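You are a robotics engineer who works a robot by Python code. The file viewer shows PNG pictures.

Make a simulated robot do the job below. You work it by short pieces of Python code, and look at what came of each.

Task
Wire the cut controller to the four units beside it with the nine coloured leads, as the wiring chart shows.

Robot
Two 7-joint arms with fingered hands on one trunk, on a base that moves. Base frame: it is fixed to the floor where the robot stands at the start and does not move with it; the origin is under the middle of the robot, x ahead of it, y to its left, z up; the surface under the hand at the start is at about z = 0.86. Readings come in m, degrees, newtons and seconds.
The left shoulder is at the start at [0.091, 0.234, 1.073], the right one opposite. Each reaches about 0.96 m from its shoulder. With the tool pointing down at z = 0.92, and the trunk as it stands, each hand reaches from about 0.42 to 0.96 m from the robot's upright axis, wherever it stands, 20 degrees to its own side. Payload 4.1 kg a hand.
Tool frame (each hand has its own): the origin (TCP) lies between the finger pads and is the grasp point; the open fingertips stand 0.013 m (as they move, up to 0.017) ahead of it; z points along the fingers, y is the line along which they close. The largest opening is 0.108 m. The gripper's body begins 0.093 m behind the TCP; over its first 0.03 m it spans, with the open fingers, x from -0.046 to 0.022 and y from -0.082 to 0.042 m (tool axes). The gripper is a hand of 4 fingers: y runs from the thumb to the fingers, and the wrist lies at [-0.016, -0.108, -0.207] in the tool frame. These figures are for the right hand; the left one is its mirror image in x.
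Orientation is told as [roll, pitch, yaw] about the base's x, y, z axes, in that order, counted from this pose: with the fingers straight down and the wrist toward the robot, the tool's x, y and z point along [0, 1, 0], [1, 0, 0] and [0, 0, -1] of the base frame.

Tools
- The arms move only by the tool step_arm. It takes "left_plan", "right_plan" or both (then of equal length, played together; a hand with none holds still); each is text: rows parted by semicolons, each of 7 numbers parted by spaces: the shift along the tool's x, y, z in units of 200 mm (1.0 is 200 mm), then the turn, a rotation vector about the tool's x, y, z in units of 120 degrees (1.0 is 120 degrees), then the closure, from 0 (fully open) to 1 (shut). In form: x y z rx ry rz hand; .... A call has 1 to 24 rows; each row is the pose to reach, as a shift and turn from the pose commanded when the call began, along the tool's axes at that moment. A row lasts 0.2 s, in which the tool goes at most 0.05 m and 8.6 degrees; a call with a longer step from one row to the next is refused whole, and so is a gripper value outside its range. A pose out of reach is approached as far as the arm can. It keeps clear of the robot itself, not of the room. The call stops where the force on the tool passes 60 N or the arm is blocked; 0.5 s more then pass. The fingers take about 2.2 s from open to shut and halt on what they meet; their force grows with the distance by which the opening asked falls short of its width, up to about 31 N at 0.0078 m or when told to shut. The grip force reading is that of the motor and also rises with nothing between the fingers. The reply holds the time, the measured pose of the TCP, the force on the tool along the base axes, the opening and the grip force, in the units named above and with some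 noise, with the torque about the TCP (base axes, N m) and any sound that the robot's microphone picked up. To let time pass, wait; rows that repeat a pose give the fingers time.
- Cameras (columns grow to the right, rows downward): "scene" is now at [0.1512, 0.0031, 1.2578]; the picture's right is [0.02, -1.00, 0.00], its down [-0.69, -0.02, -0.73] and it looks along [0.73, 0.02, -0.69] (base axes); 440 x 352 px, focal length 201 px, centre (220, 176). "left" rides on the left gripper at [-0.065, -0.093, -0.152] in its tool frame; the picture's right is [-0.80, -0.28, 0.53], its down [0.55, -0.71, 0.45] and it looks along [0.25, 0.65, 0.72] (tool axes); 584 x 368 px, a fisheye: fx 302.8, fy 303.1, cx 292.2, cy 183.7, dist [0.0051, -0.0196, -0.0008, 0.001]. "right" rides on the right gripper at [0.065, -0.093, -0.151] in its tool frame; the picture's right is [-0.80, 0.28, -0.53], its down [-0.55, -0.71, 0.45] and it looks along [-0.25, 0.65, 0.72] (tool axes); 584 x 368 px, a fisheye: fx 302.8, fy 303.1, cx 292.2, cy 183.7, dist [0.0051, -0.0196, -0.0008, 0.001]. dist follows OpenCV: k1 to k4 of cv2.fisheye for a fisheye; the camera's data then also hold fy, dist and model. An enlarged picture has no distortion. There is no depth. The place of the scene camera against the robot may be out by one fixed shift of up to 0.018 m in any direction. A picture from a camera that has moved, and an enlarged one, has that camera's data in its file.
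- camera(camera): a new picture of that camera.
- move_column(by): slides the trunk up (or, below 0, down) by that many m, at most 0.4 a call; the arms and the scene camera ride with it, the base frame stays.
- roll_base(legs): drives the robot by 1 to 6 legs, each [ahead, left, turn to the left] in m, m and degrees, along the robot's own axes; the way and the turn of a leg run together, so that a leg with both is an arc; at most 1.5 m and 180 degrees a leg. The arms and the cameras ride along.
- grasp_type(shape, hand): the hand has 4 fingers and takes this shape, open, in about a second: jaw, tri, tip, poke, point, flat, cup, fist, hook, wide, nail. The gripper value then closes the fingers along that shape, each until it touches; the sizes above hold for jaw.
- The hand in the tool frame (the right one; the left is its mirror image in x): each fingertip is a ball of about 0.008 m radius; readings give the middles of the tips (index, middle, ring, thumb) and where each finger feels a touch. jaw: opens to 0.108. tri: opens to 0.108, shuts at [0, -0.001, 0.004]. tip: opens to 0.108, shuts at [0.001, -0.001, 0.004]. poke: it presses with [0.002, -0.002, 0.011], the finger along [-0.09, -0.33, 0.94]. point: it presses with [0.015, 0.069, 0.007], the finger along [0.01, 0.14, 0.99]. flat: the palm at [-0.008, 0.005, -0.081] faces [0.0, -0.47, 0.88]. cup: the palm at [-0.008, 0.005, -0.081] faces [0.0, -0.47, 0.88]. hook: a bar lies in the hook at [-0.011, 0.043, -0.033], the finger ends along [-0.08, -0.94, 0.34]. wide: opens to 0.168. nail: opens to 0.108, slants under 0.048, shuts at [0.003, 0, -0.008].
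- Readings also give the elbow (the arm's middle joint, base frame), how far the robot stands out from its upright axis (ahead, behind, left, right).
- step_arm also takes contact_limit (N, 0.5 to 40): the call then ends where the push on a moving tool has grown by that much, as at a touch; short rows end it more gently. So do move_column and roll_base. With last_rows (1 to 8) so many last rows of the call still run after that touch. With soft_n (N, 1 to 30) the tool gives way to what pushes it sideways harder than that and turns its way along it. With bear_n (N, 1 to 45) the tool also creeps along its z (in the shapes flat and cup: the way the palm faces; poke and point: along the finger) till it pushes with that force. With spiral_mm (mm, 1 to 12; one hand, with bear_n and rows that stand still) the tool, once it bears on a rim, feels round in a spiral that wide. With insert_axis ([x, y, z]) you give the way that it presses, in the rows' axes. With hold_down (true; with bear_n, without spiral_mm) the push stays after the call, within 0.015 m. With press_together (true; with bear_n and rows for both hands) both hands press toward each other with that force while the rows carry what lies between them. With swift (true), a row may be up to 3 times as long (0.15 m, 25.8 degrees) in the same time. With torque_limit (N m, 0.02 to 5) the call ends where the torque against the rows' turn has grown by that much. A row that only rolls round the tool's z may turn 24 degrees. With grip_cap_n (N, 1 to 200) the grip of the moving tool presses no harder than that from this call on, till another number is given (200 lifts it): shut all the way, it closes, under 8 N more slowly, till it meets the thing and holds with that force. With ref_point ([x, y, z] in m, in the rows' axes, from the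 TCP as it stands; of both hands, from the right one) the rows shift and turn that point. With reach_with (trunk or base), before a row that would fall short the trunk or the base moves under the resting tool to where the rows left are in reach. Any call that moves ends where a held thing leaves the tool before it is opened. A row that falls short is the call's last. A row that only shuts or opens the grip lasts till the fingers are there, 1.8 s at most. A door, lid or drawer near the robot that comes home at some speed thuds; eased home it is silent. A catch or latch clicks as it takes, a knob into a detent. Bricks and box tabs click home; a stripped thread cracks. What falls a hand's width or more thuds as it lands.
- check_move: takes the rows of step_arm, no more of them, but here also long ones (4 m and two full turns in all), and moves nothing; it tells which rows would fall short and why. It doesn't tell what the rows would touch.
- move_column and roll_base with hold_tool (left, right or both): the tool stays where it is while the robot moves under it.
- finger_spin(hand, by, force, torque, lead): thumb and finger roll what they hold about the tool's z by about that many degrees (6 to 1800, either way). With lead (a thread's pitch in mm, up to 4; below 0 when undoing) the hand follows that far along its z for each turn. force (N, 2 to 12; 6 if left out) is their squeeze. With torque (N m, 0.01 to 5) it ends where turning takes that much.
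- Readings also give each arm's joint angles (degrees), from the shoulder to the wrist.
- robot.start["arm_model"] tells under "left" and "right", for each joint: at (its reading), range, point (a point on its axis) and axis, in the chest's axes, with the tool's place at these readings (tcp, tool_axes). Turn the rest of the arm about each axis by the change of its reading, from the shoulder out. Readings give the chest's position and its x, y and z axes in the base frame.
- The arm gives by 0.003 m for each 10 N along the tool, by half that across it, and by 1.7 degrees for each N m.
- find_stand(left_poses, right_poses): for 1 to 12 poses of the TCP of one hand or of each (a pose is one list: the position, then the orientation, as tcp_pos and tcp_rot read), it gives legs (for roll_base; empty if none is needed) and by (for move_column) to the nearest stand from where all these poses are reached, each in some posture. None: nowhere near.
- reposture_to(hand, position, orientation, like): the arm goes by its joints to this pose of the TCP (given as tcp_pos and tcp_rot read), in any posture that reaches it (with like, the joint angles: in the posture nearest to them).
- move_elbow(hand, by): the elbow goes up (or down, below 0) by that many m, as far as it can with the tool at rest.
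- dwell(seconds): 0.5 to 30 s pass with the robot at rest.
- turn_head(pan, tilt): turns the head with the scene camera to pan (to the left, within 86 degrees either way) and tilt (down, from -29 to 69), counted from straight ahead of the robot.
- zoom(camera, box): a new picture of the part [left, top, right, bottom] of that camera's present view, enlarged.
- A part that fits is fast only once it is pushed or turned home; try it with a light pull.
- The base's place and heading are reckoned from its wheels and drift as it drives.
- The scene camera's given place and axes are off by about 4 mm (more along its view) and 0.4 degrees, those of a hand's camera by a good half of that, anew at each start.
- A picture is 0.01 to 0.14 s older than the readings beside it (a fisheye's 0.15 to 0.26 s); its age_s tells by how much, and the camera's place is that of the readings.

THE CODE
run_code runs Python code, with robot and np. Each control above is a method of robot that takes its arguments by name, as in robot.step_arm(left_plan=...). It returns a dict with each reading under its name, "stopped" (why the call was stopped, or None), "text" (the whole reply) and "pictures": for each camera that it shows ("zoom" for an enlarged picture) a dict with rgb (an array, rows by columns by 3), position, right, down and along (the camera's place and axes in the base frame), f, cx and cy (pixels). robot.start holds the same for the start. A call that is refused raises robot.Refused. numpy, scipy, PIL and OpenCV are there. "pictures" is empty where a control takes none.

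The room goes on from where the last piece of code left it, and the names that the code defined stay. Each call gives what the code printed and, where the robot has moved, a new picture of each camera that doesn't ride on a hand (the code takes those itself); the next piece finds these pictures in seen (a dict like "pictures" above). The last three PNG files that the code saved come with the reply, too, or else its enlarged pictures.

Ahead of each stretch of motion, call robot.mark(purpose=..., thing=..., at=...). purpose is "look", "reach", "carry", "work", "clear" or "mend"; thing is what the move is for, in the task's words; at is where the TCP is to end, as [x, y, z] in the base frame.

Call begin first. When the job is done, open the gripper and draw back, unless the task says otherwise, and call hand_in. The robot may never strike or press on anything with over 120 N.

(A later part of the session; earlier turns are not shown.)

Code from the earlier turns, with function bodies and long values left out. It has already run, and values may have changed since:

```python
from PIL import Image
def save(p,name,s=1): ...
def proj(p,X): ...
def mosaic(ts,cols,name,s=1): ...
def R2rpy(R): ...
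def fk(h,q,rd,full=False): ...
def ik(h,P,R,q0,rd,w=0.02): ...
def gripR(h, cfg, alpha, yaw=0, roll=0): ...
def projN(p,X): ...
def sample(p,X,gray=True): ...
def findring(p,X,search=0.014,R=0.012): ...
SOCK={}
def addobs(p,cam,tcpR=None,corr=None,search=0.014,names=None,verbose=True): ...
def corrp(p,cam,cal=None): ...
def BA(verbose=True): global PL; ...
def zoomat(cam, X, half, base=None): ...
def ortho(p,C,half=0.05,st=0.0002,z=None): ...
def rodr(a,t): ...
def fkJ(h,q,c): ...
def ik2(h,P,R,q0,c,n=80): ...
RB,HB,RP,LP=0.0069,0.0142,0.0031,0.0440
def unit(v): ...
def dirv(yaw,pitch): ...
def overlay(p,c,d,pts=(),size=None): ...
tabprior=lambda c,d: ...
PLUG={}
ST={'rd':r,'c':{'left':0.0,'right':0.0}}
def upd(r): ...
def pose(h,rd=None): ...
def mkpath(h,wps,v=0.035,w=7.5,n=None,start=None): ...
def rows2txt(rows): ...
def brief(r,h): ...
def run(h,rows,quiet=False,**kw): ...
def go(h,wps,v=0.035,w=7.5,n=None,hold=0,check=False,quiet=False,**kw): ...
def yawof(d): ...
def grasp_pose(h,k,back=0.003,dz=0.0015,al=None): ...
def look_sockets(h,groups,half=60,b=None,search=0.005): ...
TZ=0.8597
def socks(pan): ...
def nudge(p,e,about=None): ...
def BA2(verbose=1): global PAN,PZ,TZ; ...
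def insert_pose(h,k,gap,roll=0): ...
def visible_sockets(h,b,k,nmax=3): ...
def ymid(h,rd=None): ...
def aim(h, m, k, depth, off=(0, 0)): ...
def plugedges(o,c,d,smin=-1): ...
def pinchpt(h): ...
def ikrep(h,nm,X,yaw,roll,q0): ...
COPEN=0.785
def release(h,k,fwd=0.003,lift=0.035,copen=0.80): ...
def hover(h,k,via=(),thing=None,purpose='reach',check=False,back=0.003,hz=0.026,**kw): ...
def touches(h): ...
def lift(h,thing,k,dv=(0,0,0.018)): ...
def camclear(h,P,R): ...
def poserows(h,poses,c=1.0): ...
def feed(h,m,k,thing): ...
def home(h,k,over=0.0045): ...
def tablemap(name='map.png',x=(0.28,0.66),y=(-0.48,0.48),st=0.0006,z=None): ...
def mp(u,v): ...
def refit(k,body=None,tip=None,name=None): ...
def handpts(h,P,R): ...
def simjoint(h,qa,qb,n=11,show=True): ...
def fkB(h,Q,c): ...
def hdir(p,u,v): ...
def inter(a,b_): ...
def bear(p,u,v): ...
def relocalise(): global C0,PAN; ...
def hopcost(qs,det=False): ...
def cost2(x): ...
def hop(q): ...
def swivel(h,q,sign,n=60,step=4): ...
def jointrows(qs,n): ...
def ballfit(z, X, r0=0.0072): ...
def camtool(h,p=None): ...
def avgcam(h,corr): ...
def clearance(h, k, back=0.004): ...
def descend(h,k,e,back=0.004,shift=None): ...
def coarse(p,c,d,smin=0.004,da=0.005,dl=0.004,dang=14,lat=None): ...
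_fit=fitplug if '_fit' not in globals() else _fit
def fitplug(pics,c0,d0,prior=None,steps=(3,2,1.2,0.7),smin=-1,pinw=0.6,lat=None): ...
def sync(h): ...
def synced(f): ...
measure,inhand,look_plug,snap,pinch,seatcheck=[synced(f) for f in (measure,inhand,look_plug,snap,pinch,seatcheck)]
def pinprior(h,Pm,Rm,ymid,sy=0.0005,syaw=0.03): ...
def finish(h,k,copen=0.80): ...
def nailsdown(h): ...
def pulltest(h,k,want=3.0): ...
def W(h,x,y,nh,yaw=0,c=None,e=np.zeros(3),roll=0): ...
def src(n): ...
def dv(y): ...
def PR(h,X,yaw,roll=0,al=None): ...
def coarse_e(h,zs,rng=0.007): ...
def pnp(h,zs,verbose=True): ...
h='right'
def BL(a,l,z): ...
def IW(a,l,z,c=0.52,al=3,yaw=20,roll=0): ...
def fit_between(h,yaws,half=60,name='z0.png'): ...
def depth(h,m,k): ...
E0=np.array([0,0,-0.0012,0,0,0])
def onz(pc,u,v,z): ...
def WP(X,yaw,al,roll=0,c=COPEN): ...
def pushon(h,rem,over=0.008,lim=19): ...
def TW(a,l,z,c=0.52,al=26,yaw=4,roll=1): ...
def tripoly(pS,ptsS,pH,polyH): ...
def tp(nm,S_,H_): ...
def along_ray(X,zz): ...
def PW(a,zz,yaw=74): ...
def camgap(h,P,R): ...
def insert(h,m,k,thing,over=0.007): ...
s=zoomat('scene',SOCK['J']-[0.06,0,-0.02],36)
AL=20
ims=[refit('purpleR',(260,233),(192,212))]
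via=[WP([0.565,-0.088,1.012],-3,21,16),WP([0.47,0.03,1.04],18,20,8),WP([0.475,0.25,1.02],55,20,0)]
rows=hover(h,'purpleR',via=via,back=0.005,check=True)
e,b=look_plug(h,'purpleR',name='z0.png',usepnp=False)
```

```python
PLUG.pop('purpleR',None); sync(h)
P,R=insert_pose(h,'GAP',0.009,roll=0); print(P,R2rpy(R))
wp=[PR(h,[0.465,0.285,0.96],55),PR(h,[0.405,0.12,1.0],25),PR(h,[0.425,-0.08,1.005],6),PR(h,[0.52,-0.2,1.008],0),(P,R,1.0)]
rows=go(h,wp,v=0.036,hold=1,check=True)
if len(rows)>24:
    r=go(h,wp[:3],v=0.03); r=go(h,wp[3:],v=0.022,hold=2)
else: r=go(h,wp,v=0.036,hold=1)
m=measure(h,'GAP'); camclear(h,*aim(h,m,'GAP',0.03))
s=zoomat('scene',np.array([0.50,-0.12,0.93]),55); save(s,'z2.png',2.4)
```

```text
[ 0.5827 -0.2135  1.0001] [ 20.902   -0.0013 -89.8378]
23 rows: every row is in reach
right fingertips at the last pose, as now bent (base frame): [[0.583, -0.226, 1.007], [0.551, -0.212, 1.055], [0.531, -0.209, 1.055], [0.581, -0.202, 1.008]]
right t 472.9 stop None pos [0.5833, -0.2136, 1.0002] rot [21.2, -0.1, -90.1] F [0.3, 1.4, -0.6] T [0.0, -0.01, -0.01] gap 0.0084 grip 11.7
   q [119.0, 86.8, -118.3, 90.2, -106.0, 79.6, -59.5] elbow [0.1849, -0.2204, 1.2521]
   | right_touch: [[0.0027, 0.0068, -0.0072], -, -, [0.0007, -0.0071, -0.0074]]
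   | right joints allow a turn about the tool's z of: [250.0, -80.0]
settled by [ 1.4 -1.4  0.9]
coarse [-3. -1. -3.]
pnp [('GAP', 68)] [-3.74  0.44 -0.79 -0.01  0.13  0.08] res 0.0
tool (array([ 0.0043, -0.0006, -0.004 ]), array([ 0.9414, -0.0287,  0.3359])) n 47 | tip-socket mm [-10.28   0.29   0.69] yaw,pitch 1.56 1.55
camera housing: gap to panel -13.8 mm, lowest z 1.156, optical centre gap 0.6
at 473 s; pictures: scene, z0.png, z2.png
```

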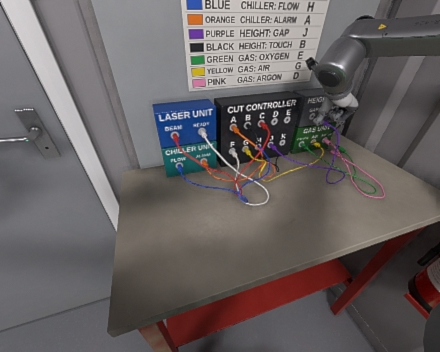

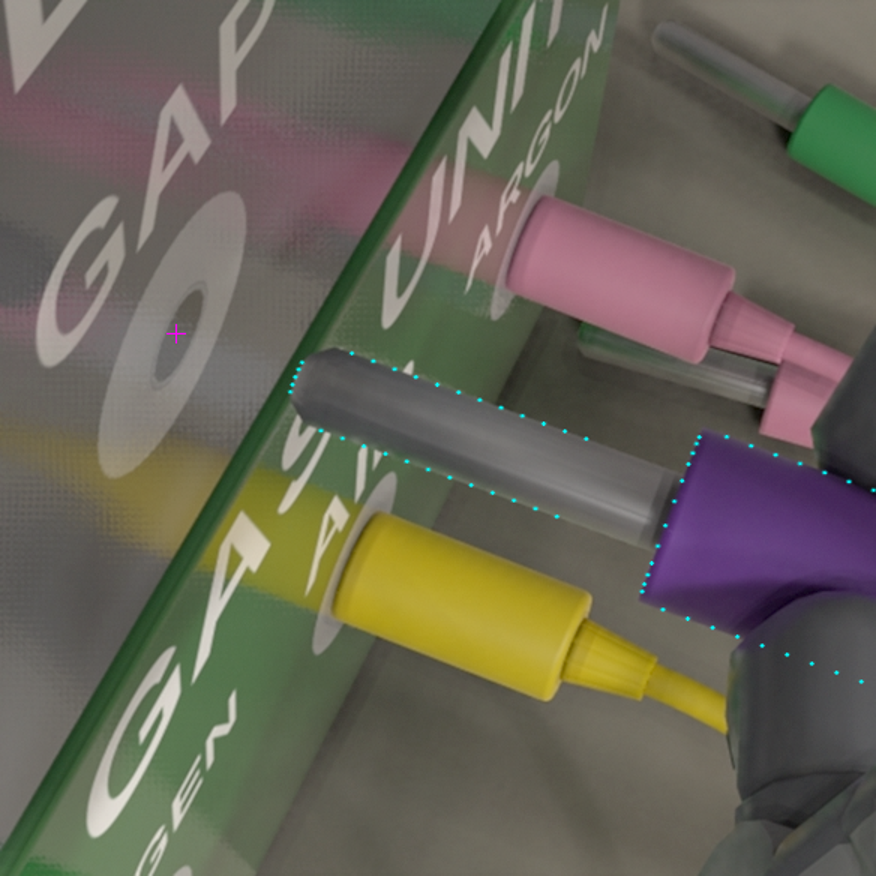

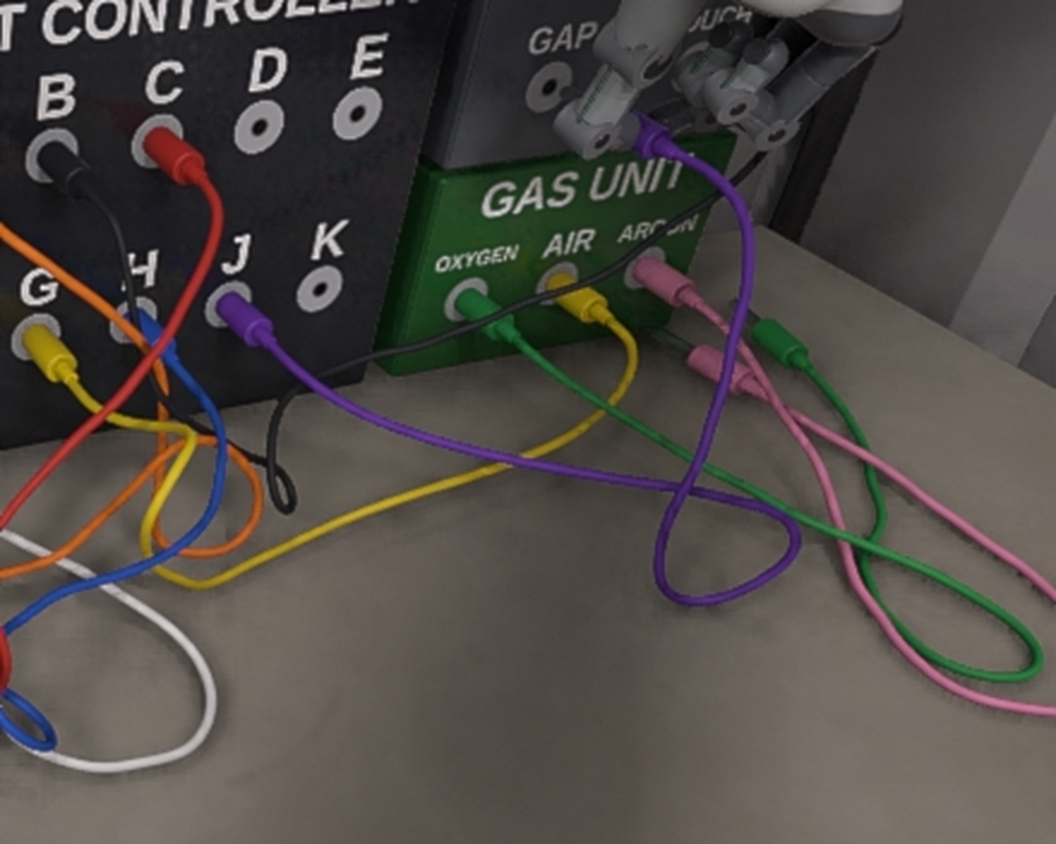

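```python
f=findring(m['z'],SOCK['GAP'],0.004,R=0.0117); print('ring radius',f[2])
b=m['b']; Pm,Rm=pose(h)
for k in ('AIR','ARGON','OXYGEN','TOUCH'):
    c=SOCK[k]-[HB,0,0]; u,v=proj(corrp(b,h),c)
    if not(10<u<574 and 10<v<358): continue
    zc=nudge(corrp(zoomat(h,c,45,b),h),m['e'],Pm)
    c2,d2,n=_fit([zc],c,np.array([1.,0,0]),lambda c_,d_:[(c_[2]-c[2])/0.0002,d_[1]/0.01,d_[2]/0.01],(3,2,1.2,0.7),-1,0)
    print(k,np.round((c2-c)*1000,2),n)
zs=corrp(zoomat('scene',m['c'],14),'scene')
Image.fromarray(overlay(zs,m['c'],m['d'],pts=[SOCK['GAP']])).resize((1100,880)).save('z2.png')
```

```text
ring radius 0.011724913819051235
AIR [-0.26  0.29  0.03] 50
ARGON [-0.32  0.35  0.16] 45
OXYGEN [ 0.06  0.36 -0.02] 49
TOUCH [-0.19  0.21  0.15] 50
at 473 s; pictures: z2.png
```

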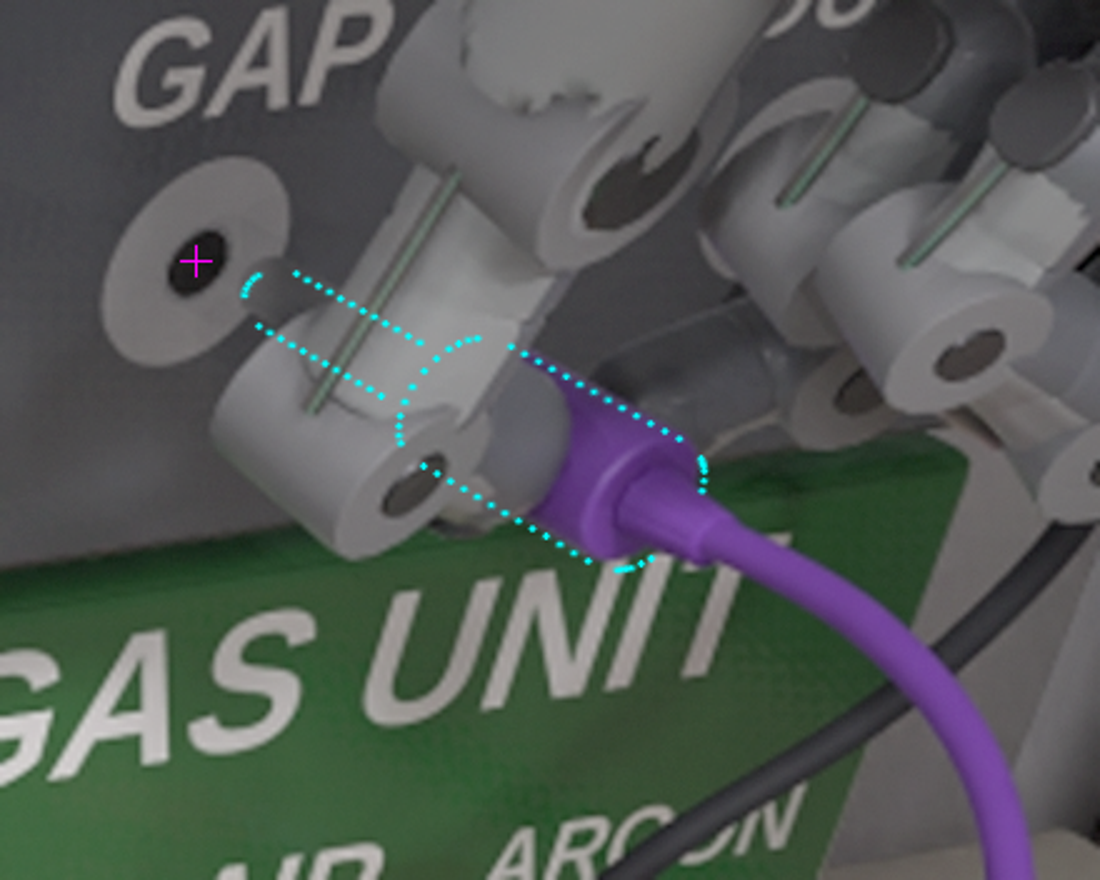

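```python
ok=insert(h,m,'GAP','purple plug'); print(ok); print(depth(h,m,'GAP'))
```

```text
right t 475.2 stop None pos [0.604, -0.2141, 0.9995] rot [19.6, 0.0, -91.5] F [-2.5, -0.4, -0.2] T [-0.02, 0.02, 0.01] gap 0.0071 grip 14.4
   q [117.9, 82.3, -119.2, 84.2, -103.3, 79.5, -60.8] elbow [0.2126, -0.2034, 1.2572]
   | right_touch: [[0.0022, 0.0064, -0.0072], -, -, [0.0014, -0.0068, -0.008]]
   | right joints allow a turn about the tool's z of: [250.0, -80.0]
depth by readings 9.2 mm
lean 0.0 cam gap 50.0
right t 477.9 stop None pos [0.6245, -0.213, 1.0004] rot [19.7, 0.0, -91.7] F [-15.3, 1.5, 1.1] T [-0.01, -0.11, 0.01] gap 0.0086 grip 26.6
   q [115.8, 79.0, -118.2, 78.9, -102.1, 78.4, -62.5] elbow [0.2287, -0.1933, 1.2584]
   | left_mean force: [0.11, -0.07, -0.17]
   | right_mean force: [-15.28, 0.95, -0.27]
   | right_touch: [[0.0016, 0.0059, -0.0067], -, -, [0.001, -0.0067, -0.0053]]
   | right joints allow a turn about the tool's z of: [100.0, -80.0]
   | heard: snap
settled by [ 1.1 -2.   0.9]
True
depth est [30.9 -1.  -0.3]
None
at 478 s; pictures: scene, z0.png
```

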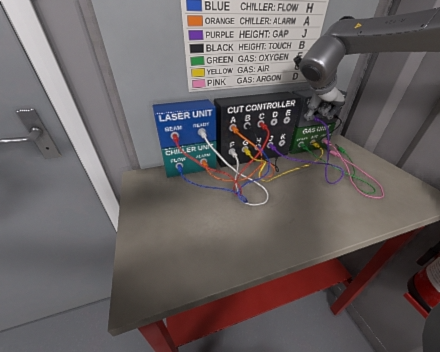

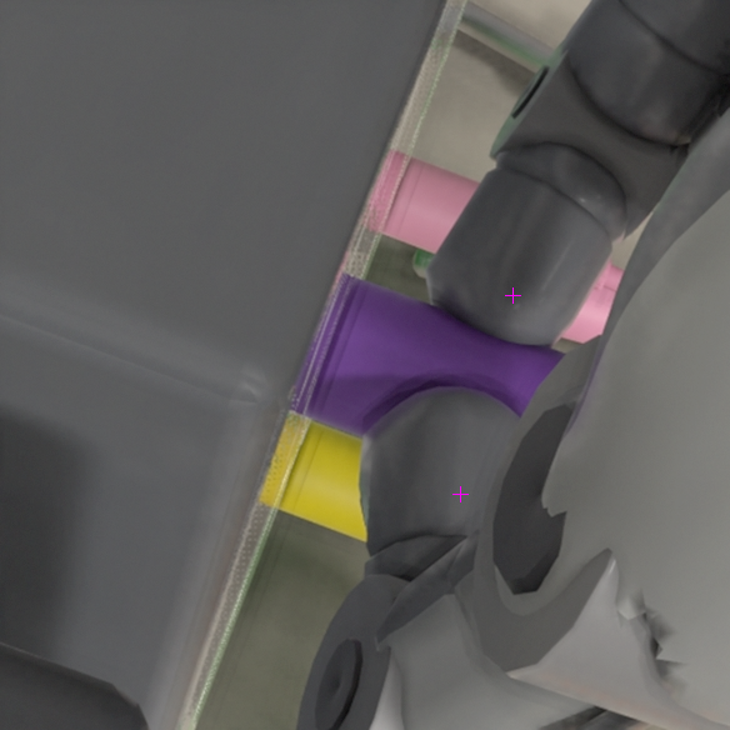

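```python
import inspect
print(COPEN)
finish(h,'GAP',copen=COPEN)
tablemap(x=(0.26,0.66))
```

```text
0.785
right t 479.6 stop None pos [0.6242, -0.2131, 0.9995] rot [19.5, -0.1, -91.6] F [5.0, -1.4, 0.7] T [-0.03, 0.04, -0.04] gap 0.0076 grip 25.6
   q [116.3, 79.8, -118.2, 80.2, -102.5, 78.7, -62.2] elbow [0.2289, -0.1937, 1.2591]
   | left_mean force: [-0.03, 0.17, -0.07]
   | right_mean force: [4.22, -2.25, 1.38]
   | right_touch: [[0.0021, 0.0075, -0.0065], -, -, [0.0006, -0.0062, -0.0059]]
   | right joints allow a turn about the tool's z of: [260.0, -80.0]
settled by [ 1.4 -1.1  2.6]
pull 4.2 N
right t 482.3 stop None pos [0.5966, -0.2125, 1.033] rot [19.5, -0.1, -91.6] F [-0.2, -0.9, -0.8] T [-0.03, 0.0, 0.01] gap 0.0243 grip 0.0
   q [120.5, 83.5, -117.3, 83.9, -103.0, 83.1, -63.7] elbow [0.2004, -0.2051, 1.2674]
   | right joints allow a turn about the tool's z of: [260.0, -80.0]
at 482 s; pictures: scene, z1.png, map.png
```

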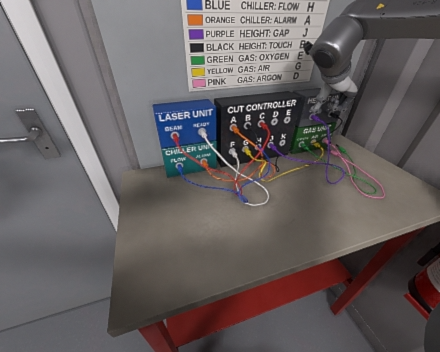

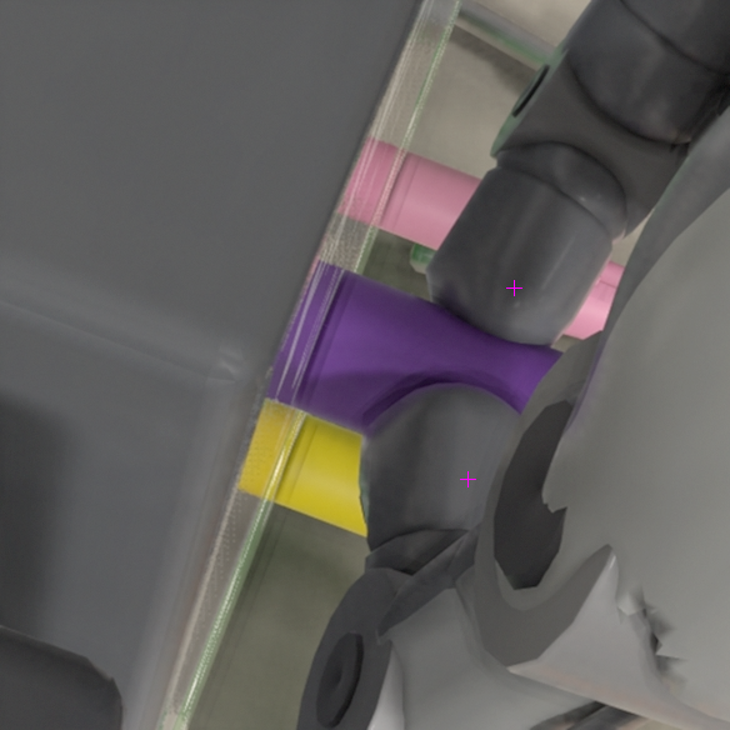

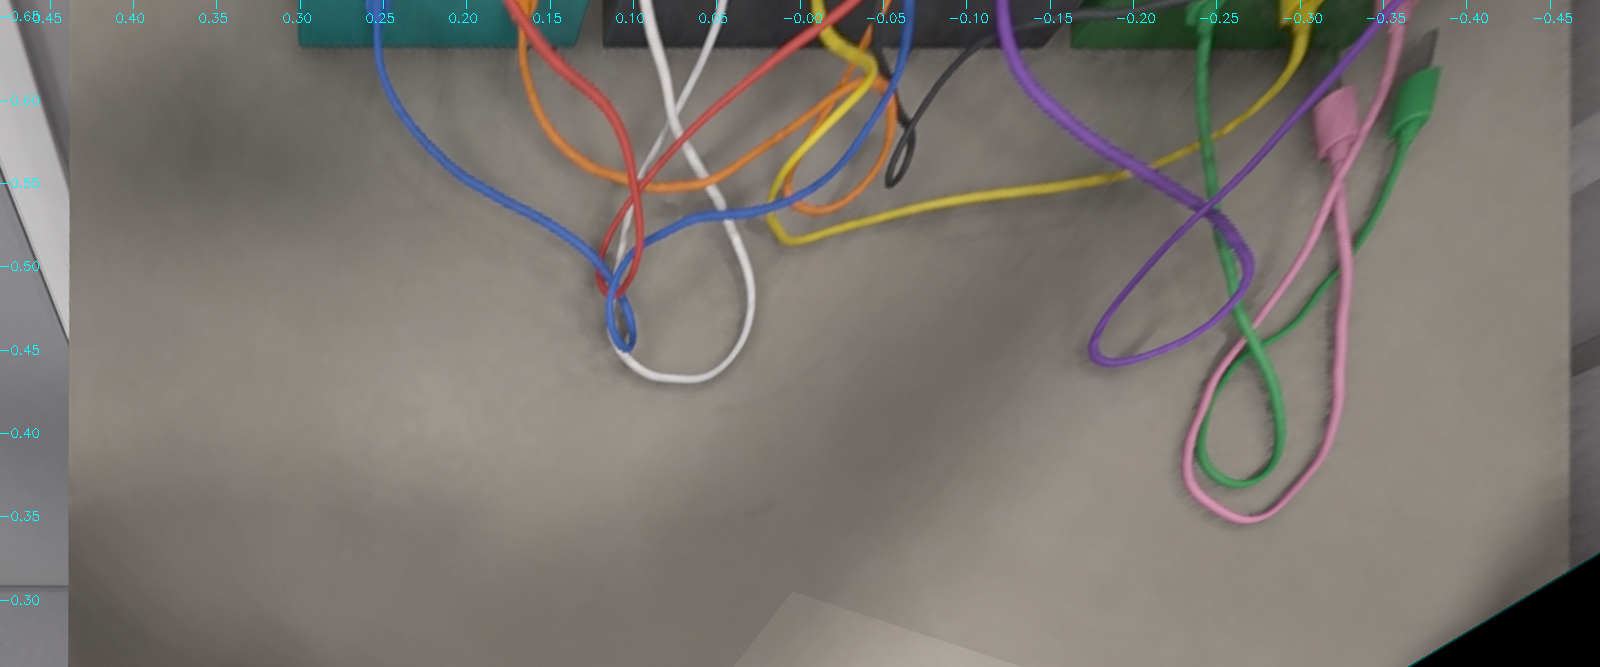

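```python
p=zoomat('scene',np.array([0.55,-0.28,0.92]),45); save(p,'a.png',1)
p2=robot.camera(camera='right')['pictures']['right']; save(p2,'b.png',2)
p3=zoomat('scene',np.array([0.59,-0.33,0.88]),20); save(p3,'c.png',1)
```

```text
at 482 s; pictures: a.png, b.png, c.png
```

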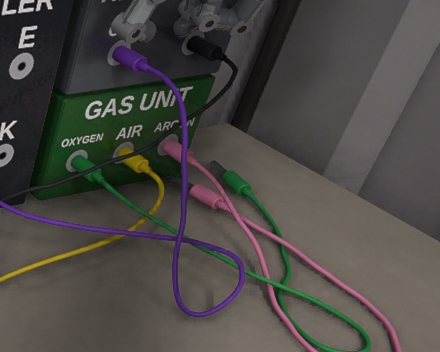

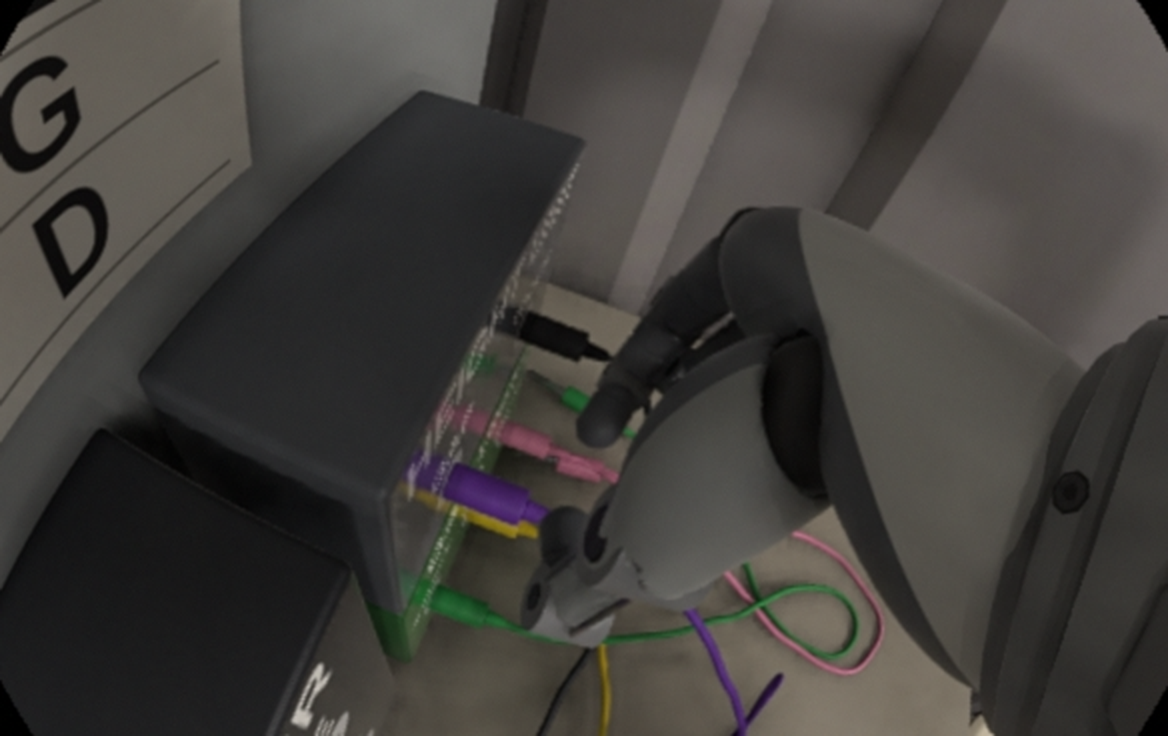

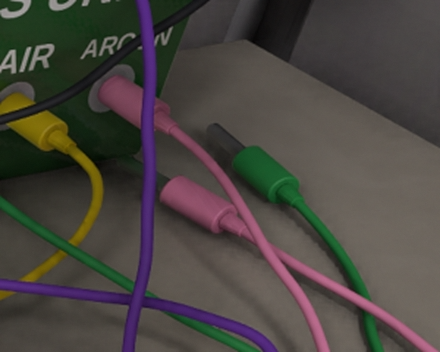

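```python
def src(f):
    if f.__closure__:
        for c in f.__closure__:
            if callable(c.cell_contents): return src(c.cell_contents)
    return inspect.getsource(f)
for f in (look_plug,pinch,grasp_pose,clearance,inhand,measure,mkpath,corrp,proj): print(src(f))
print(E0, AL, TZ, LP)
a=refit('pinkR',(1336,120),(1330,55)); b_=refit('greenL',(1416,97),(1433,32))
Image.fromarray(np.hstack([a,b_])).resize((1300,650)).save('a.png')
zr=zoomat('right',np.array([0.58,-0.31,0.89]),45); save(zr,'b.png',2)
zs=zoomat('scene',np.array([0.57,-0.31,0.88]),20); save(zs,'c.png',2)
```

```text
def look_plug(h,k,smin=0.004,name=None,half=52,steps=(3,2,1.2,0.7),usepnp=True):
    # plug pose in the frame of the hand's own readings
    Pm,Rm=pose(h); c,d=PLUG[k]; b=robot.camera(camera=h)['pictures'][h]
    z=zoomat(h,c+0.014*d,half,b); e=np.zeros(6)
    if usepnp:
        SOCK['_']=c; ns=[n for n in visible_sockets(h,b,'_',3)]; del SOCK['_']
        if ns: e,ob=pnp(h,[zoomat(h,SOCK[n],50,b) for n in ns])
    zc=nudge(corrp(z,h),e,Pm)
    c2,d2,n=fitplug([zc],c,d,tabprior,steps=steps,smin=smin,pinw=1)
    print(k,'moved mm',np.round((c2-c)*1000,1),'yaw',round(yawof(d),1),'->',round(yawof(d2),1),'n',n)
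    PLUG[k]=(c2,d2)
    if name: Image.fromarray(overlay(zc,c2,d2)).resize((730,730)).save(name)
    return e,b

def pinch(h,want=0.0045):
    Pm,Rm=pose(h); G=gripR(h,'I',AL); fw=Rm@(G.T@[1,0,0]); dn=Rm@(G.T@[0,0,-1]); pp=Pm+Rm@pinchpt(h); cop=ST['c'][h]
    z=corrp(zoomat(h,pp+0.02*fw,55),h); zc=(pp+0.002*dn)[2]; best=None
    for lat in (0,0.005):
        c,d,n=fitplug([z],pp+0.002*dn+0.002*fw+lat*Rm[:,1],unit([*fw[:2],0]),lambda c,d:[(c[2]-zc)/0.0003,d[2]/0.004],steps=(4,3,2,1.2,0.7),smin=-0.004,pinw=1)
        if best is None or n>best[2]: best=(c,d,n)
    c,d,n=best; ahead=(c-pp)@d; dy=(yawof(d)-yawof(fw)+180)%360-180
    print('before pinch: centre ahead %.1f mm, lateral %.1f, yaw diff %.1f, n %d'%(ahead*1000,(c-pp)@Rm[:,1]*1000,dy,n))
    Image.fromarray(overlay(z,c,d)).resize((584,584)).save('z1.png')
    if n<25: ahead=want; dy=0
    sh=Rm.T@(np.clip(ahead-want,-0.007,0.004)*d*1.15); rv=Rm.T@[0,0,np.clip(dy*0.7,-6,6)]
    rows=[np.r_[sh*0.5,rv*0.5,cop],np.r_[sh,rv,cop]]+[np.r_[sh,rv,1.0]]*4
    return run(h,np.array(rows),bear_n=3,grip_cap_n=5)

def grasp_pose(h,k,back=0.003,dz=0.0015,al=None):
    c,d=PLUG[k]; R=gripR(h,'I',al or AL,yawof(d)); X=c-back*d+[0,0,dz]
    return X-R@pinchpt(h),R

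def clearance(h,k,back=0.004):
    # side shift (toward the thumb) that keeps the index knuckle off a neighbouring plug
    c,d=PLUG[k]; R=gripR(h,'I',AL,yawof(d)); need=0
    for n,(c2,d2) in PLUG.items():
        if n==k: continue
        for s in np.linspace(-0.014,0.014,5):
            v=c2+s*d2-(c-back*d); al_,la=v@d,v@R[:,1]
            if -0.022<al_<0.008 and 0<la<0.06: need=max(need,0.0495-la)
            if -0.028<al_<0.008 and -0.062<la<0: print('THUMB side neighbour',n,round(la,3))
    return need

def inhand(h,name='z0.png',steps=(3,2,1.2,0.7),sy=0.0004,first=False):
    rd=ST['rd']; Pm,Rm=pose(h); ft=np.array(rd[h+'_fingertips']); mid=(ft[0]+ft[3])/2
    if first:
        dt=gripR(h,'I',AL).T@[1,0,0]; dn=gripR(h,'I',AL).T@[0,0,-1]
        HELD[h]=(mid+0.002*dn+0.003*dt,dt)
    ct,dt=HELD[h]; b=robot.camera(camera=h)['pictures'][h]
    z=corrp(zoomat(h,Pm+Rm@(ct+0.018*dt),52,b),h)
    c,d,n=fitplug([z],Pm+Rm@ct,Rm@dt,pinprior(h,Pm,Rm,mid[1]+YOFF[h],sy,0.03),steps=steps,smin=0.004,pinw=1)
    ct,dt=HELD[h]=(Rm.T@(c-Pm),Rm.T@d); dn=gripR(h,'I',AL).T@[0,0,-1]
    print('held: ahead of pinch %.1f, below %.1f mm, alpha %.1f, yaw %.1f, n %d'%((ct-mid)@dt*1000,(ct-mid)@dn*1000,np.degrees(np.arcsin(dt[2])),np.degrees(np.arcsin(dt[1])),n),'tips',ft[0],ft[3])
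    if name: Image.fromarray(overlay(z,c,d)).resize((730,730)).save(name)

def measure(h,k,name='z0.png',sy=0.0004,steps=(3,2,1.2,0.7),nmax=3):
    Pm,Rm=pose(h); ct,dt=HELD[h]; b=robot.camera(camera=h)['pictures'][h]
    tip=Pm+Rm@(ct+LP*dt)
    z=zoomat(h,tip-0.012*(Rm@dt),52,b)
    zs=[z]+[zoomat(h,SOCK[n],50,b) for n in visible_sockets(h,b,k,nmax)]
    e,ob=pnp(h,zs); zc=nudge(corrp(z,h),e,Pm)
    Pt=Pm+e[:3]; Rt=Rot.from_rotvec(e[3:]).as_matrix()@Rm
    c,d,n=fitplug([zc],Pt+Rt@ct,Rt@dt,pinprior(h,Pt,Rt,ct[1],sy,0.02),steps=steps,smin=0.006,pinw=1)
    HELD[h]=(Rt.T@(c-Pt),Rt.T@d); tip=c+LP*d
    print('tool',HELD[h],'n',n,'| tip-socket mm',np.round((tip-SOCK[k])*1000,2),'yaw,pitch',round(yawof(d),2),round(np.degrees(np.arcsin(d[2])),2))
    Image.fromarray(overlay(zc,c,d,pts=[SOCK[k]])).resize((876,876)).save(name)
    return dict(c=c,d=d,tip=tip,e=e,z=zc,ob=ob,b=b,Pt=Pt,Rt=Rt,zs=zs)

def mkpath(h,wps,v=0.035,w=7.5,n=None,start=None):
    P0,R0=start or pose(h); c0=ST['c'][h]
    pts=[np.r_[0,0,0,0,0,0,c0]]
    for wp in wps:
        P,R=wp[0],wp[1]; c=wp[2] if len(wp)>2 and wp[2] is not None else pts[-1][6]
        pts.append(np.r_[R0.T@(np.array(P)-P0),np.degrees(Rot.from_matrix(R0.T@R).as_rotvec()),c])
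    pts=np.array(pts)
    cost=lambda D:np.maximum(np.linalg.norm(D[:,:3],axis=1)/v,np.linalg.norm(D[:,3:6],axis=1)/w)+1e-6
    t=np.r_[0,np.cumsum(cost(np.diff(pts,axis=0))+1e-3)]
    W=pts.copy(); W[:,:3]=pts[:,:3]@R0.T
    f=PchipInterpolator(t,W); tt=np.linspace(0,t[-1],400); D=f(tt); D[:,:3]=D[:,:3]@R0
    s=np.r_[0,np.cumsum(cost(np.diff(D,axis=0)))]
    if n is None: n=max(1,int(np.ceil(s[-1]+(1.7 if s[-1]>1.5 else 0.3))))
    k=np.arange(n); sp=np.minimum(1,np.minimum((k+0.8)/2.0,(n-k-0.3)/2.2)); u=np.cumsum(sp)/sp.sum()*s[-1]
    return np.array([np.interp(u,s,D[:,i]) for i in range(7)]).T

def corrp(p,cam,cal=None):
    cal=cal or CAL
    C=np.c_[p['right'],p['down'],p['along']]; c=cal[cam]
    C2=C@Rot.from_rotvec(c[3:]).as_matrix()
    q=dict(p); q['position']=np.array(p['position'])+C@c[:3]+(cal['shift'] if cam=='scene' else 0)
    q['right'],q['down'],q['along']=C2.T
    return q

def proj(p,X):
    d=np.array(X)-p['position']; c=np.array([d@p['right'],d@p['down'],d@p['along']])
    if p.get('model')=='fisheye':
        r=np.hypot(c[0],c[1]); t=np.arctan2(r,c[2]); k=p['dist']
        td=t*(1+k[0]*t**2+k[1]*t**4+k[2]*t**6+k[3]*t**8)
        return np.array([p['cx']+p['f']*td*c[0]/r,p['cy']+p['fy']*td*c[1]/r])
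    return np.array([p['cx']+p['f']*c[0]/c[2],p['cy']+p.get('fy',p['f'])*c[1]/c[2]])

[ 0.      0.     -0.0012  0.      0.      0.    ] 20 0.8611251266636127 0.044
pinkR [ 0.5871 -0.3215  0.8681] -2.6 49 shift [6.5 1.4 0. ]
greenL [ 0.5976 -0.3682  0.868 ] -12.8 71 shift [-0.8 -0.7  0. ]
at 482 s; pictures: a.png, b.png, c.png
```

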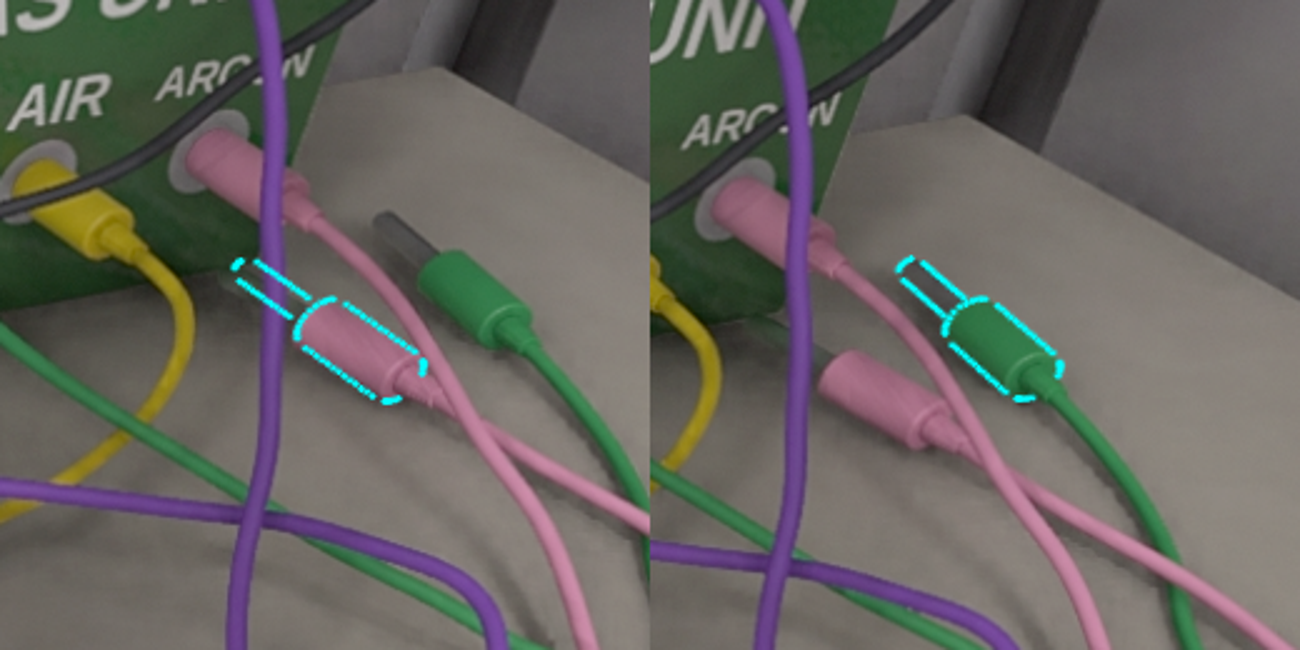

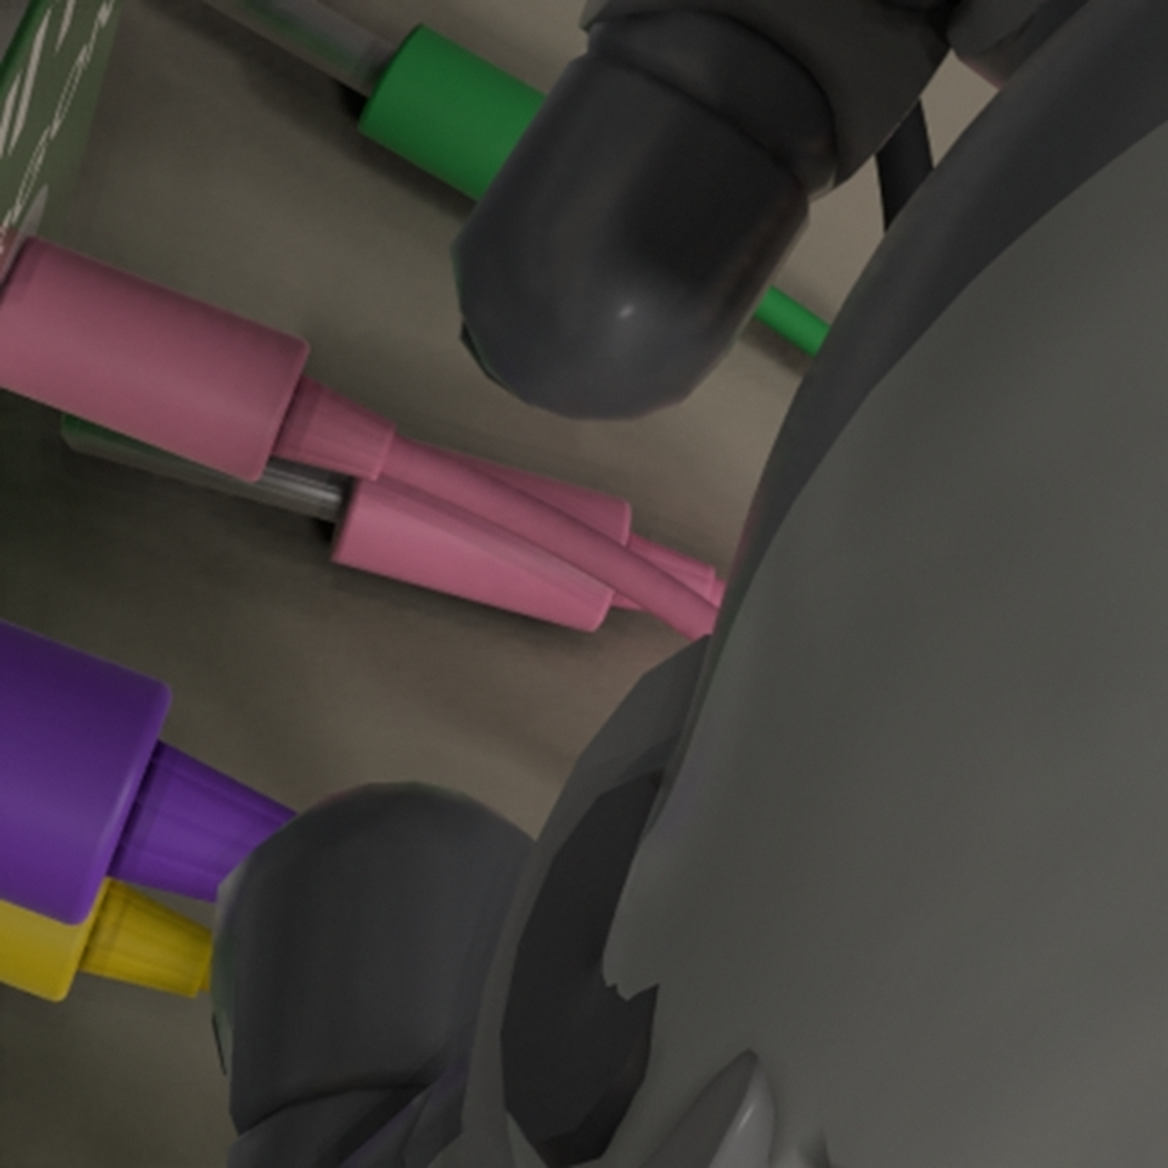

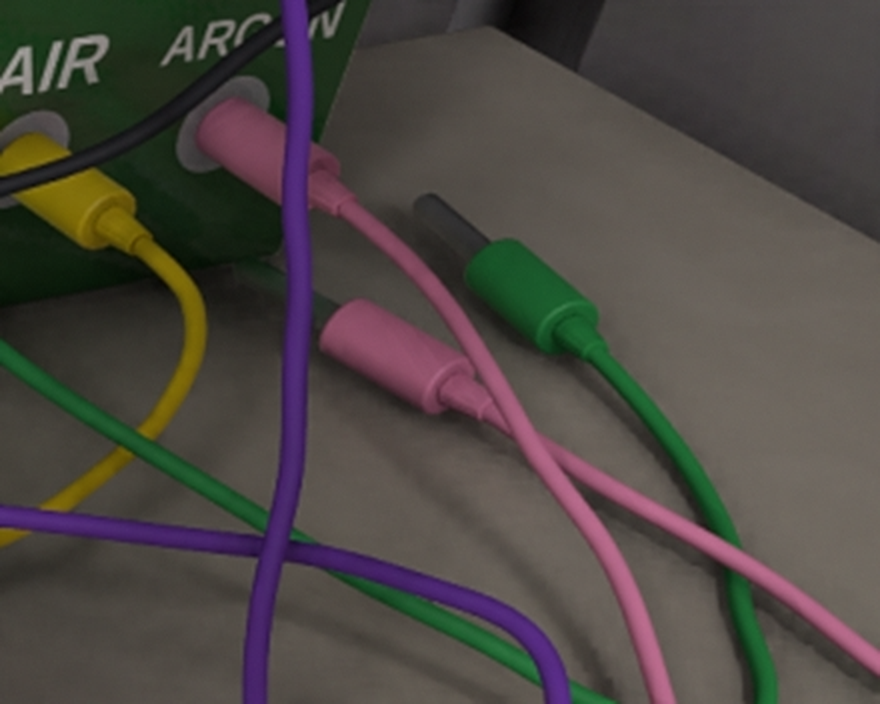

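```python
sync(h)
ZR=corrp(zr,'right'); ZS=corrp(zs,'scene')
def ray(p,u,v): 
    d=p['along']+p['right']*(u-p['cx'])/p['f']+p['down']*(v-p['cy'])/p.get('fy',p['f']); return np.array(p['position']),d/np.linalg.norm(d)
def tri_curve(pa,A,pb,B):
    B=np.array(B,float); Bi=np.array([np.interp(np.linspace(0,len(B)-1,400),np.arange(len(B)),B[:,i]) for i in (0,1)]).T
    out=[]
    for a in A:
        o1,d1=ray(pa,*a); best=None
        for b in Bi:
            o2,d2=ray(pb,*b); s=np.linalg.lstsq(np.c_[d1,-d2],o2-o1,rcond=None)[0]; X1=o1+s[0]*d1; X2=o2+s[1]*d2; er=np.linalg.norm(X1-X2)
            if best is None or er<best[0]: best=(er,(X1+X2)/2)
        out.append(best[1]); print(np.round(best[1],4),round(best[0]*1000,2))
    return np.array(out)
cab=tri_curve(ZR,np.array([(390,450),(500,495),(600,560),(700,620)])/2,ZS,np.array([(330,192),(350,207),(400,255),(440,300),(480,365),(520,430),(570,495),(610,555),(645,650)])/2)
c,d=PLUG['pinkR']
c2,d2,n=fitplug([ZS,ZR],c,dv(4),tabprior,steps=(4,3,2,1.2,0.7)); print(c2,yawof(d2),n)
Image.fromarray(overlay(ZR,c2,d2)).resize((730,730)).save('a.png');Image.fromarray(overlay(ZS,c2,d2)).resize((880,704)).save('b.png')
print(ST['rd']['right_fingertips'], SOCK['ARGON'],SOCK['TOUCH'],SOCK['D'],SOCK['E'])
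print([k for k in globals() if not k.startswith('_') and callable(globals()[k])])
```

```text
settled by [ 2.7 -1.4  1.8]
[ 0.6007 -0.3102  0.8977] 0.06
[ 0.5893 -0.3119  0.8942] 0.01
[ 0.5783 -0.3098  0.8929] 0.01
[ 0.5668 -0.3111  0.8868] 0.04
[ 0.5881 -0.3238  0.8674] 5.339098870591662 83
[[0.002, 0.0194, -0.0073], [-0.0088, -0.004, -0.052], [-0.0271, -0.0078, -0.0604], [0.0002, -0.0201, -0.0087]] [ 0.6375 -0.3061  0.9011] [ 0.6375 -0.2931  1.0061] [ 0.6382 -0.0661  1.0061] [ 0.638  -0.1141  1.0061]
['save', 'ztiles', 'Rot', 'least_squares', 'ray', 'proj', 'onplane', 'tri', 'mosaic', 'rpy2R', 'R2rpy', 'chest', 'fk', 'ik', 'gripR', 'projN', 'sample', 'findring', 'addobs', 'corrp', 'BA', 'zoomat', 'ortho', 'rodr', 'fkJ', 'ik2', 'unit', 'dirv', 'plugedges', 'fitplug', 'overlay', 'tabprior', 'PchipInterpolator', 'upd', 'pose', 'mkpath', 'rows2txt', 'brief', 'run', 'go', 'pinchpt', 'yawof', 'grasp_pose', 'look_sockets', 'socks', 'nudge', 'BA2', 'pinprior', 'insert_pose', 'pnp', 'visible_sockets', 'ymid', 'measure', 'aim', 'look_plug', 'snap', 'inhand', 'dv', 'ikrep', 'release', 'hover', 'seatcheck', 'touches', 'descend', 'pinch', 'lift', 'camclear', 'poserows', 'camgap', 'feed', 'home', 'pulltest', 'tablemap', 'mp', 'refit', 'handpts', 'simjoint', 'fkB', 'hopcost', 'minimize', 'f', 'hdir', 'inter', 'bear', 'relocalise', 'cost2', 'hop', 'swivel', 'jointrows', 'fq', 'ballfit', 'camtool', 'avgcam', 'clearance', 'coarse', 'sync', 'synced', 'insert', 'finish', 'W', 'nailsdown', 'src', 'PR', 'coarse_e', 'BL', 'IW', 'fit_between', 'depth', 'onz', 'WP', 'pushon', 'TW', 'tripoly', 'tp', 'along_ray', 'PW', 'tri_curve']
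at 482 s; pictures: a.png, b.png
```

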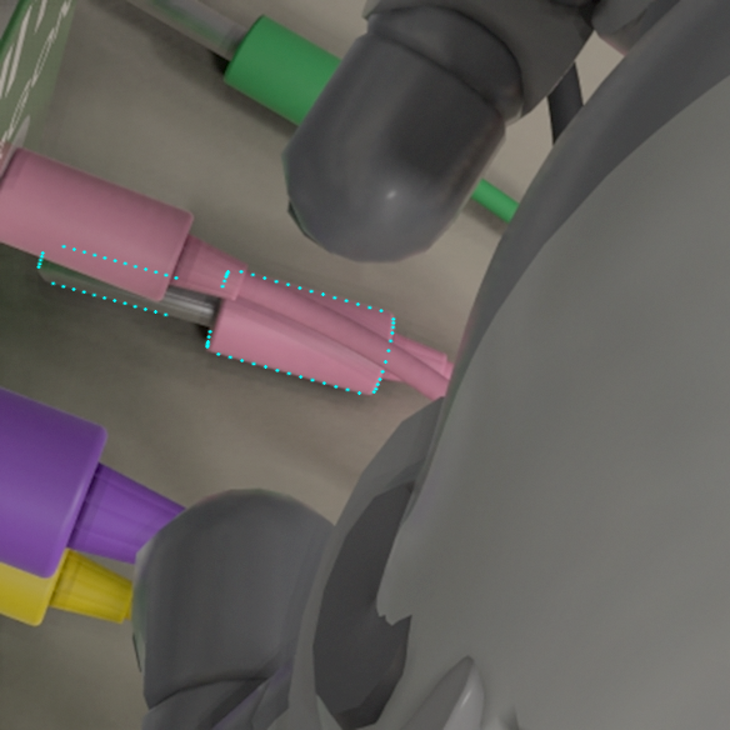

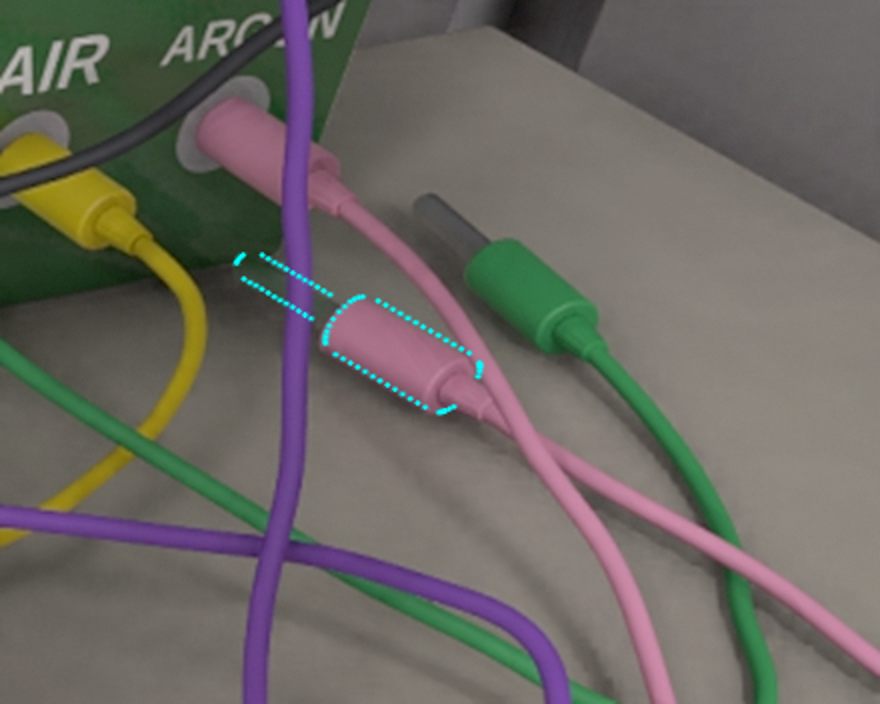

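```python
def ray(p,u,v):
    x=(u-p['cx'])/p['f']; y=(v-p['cy'])/p.get('fy',p['f'])
    if p.get('model')=='fisheye':
        td=np.hypot(x,y); t=td; k=p['dist']
        for _ in range(20): t=td/(1+k[0]*t**2+k[1]*t**4+k[2]*t**6+k[3]*t**8)
        s=np.tan(t)/max(td,1e-9); x*=s; y*=s
    d=np.array(p['along'])+np.array(p['right'])*x+np.array(p['down'])*y
    return np.array(p['position']),d/np.linalg.norm(d)
PLUG['pinkR']=(np.array([0.5878,-0.3232,0.868]),dv(5))
Pm,Rm=pose(h)
ZS2=corrp(zoomat('scene',Pm+Rm@[0,0,-0.045],18),'scene'); ZR2=corrp(zoomat('right',Pm+Rm@[0,-0.01,-0.03],110),'right')
tips=[Pm+Rm@np.array(t) for t in ST['rd'][h+'_fingertips']]
Image.fromarray(overlay(ZS2,None,None,pts=tips)).resize((1100,880),Image.LANCZOS).save('a.png')
Image.fromarray(overlay(ZR2,None,None,pts=tips)).resize((1168,1168),Image.LANCZOS).save('b.png')
print(ZS2['position'],ZS2['rgb'].shape,ZR2['rgb'].shape)
```

```text
[0.0992 0.299  1.2655] (352, 440, 3) (584, 584, 3)
at 482 s; pictures: a.png, b.png
```

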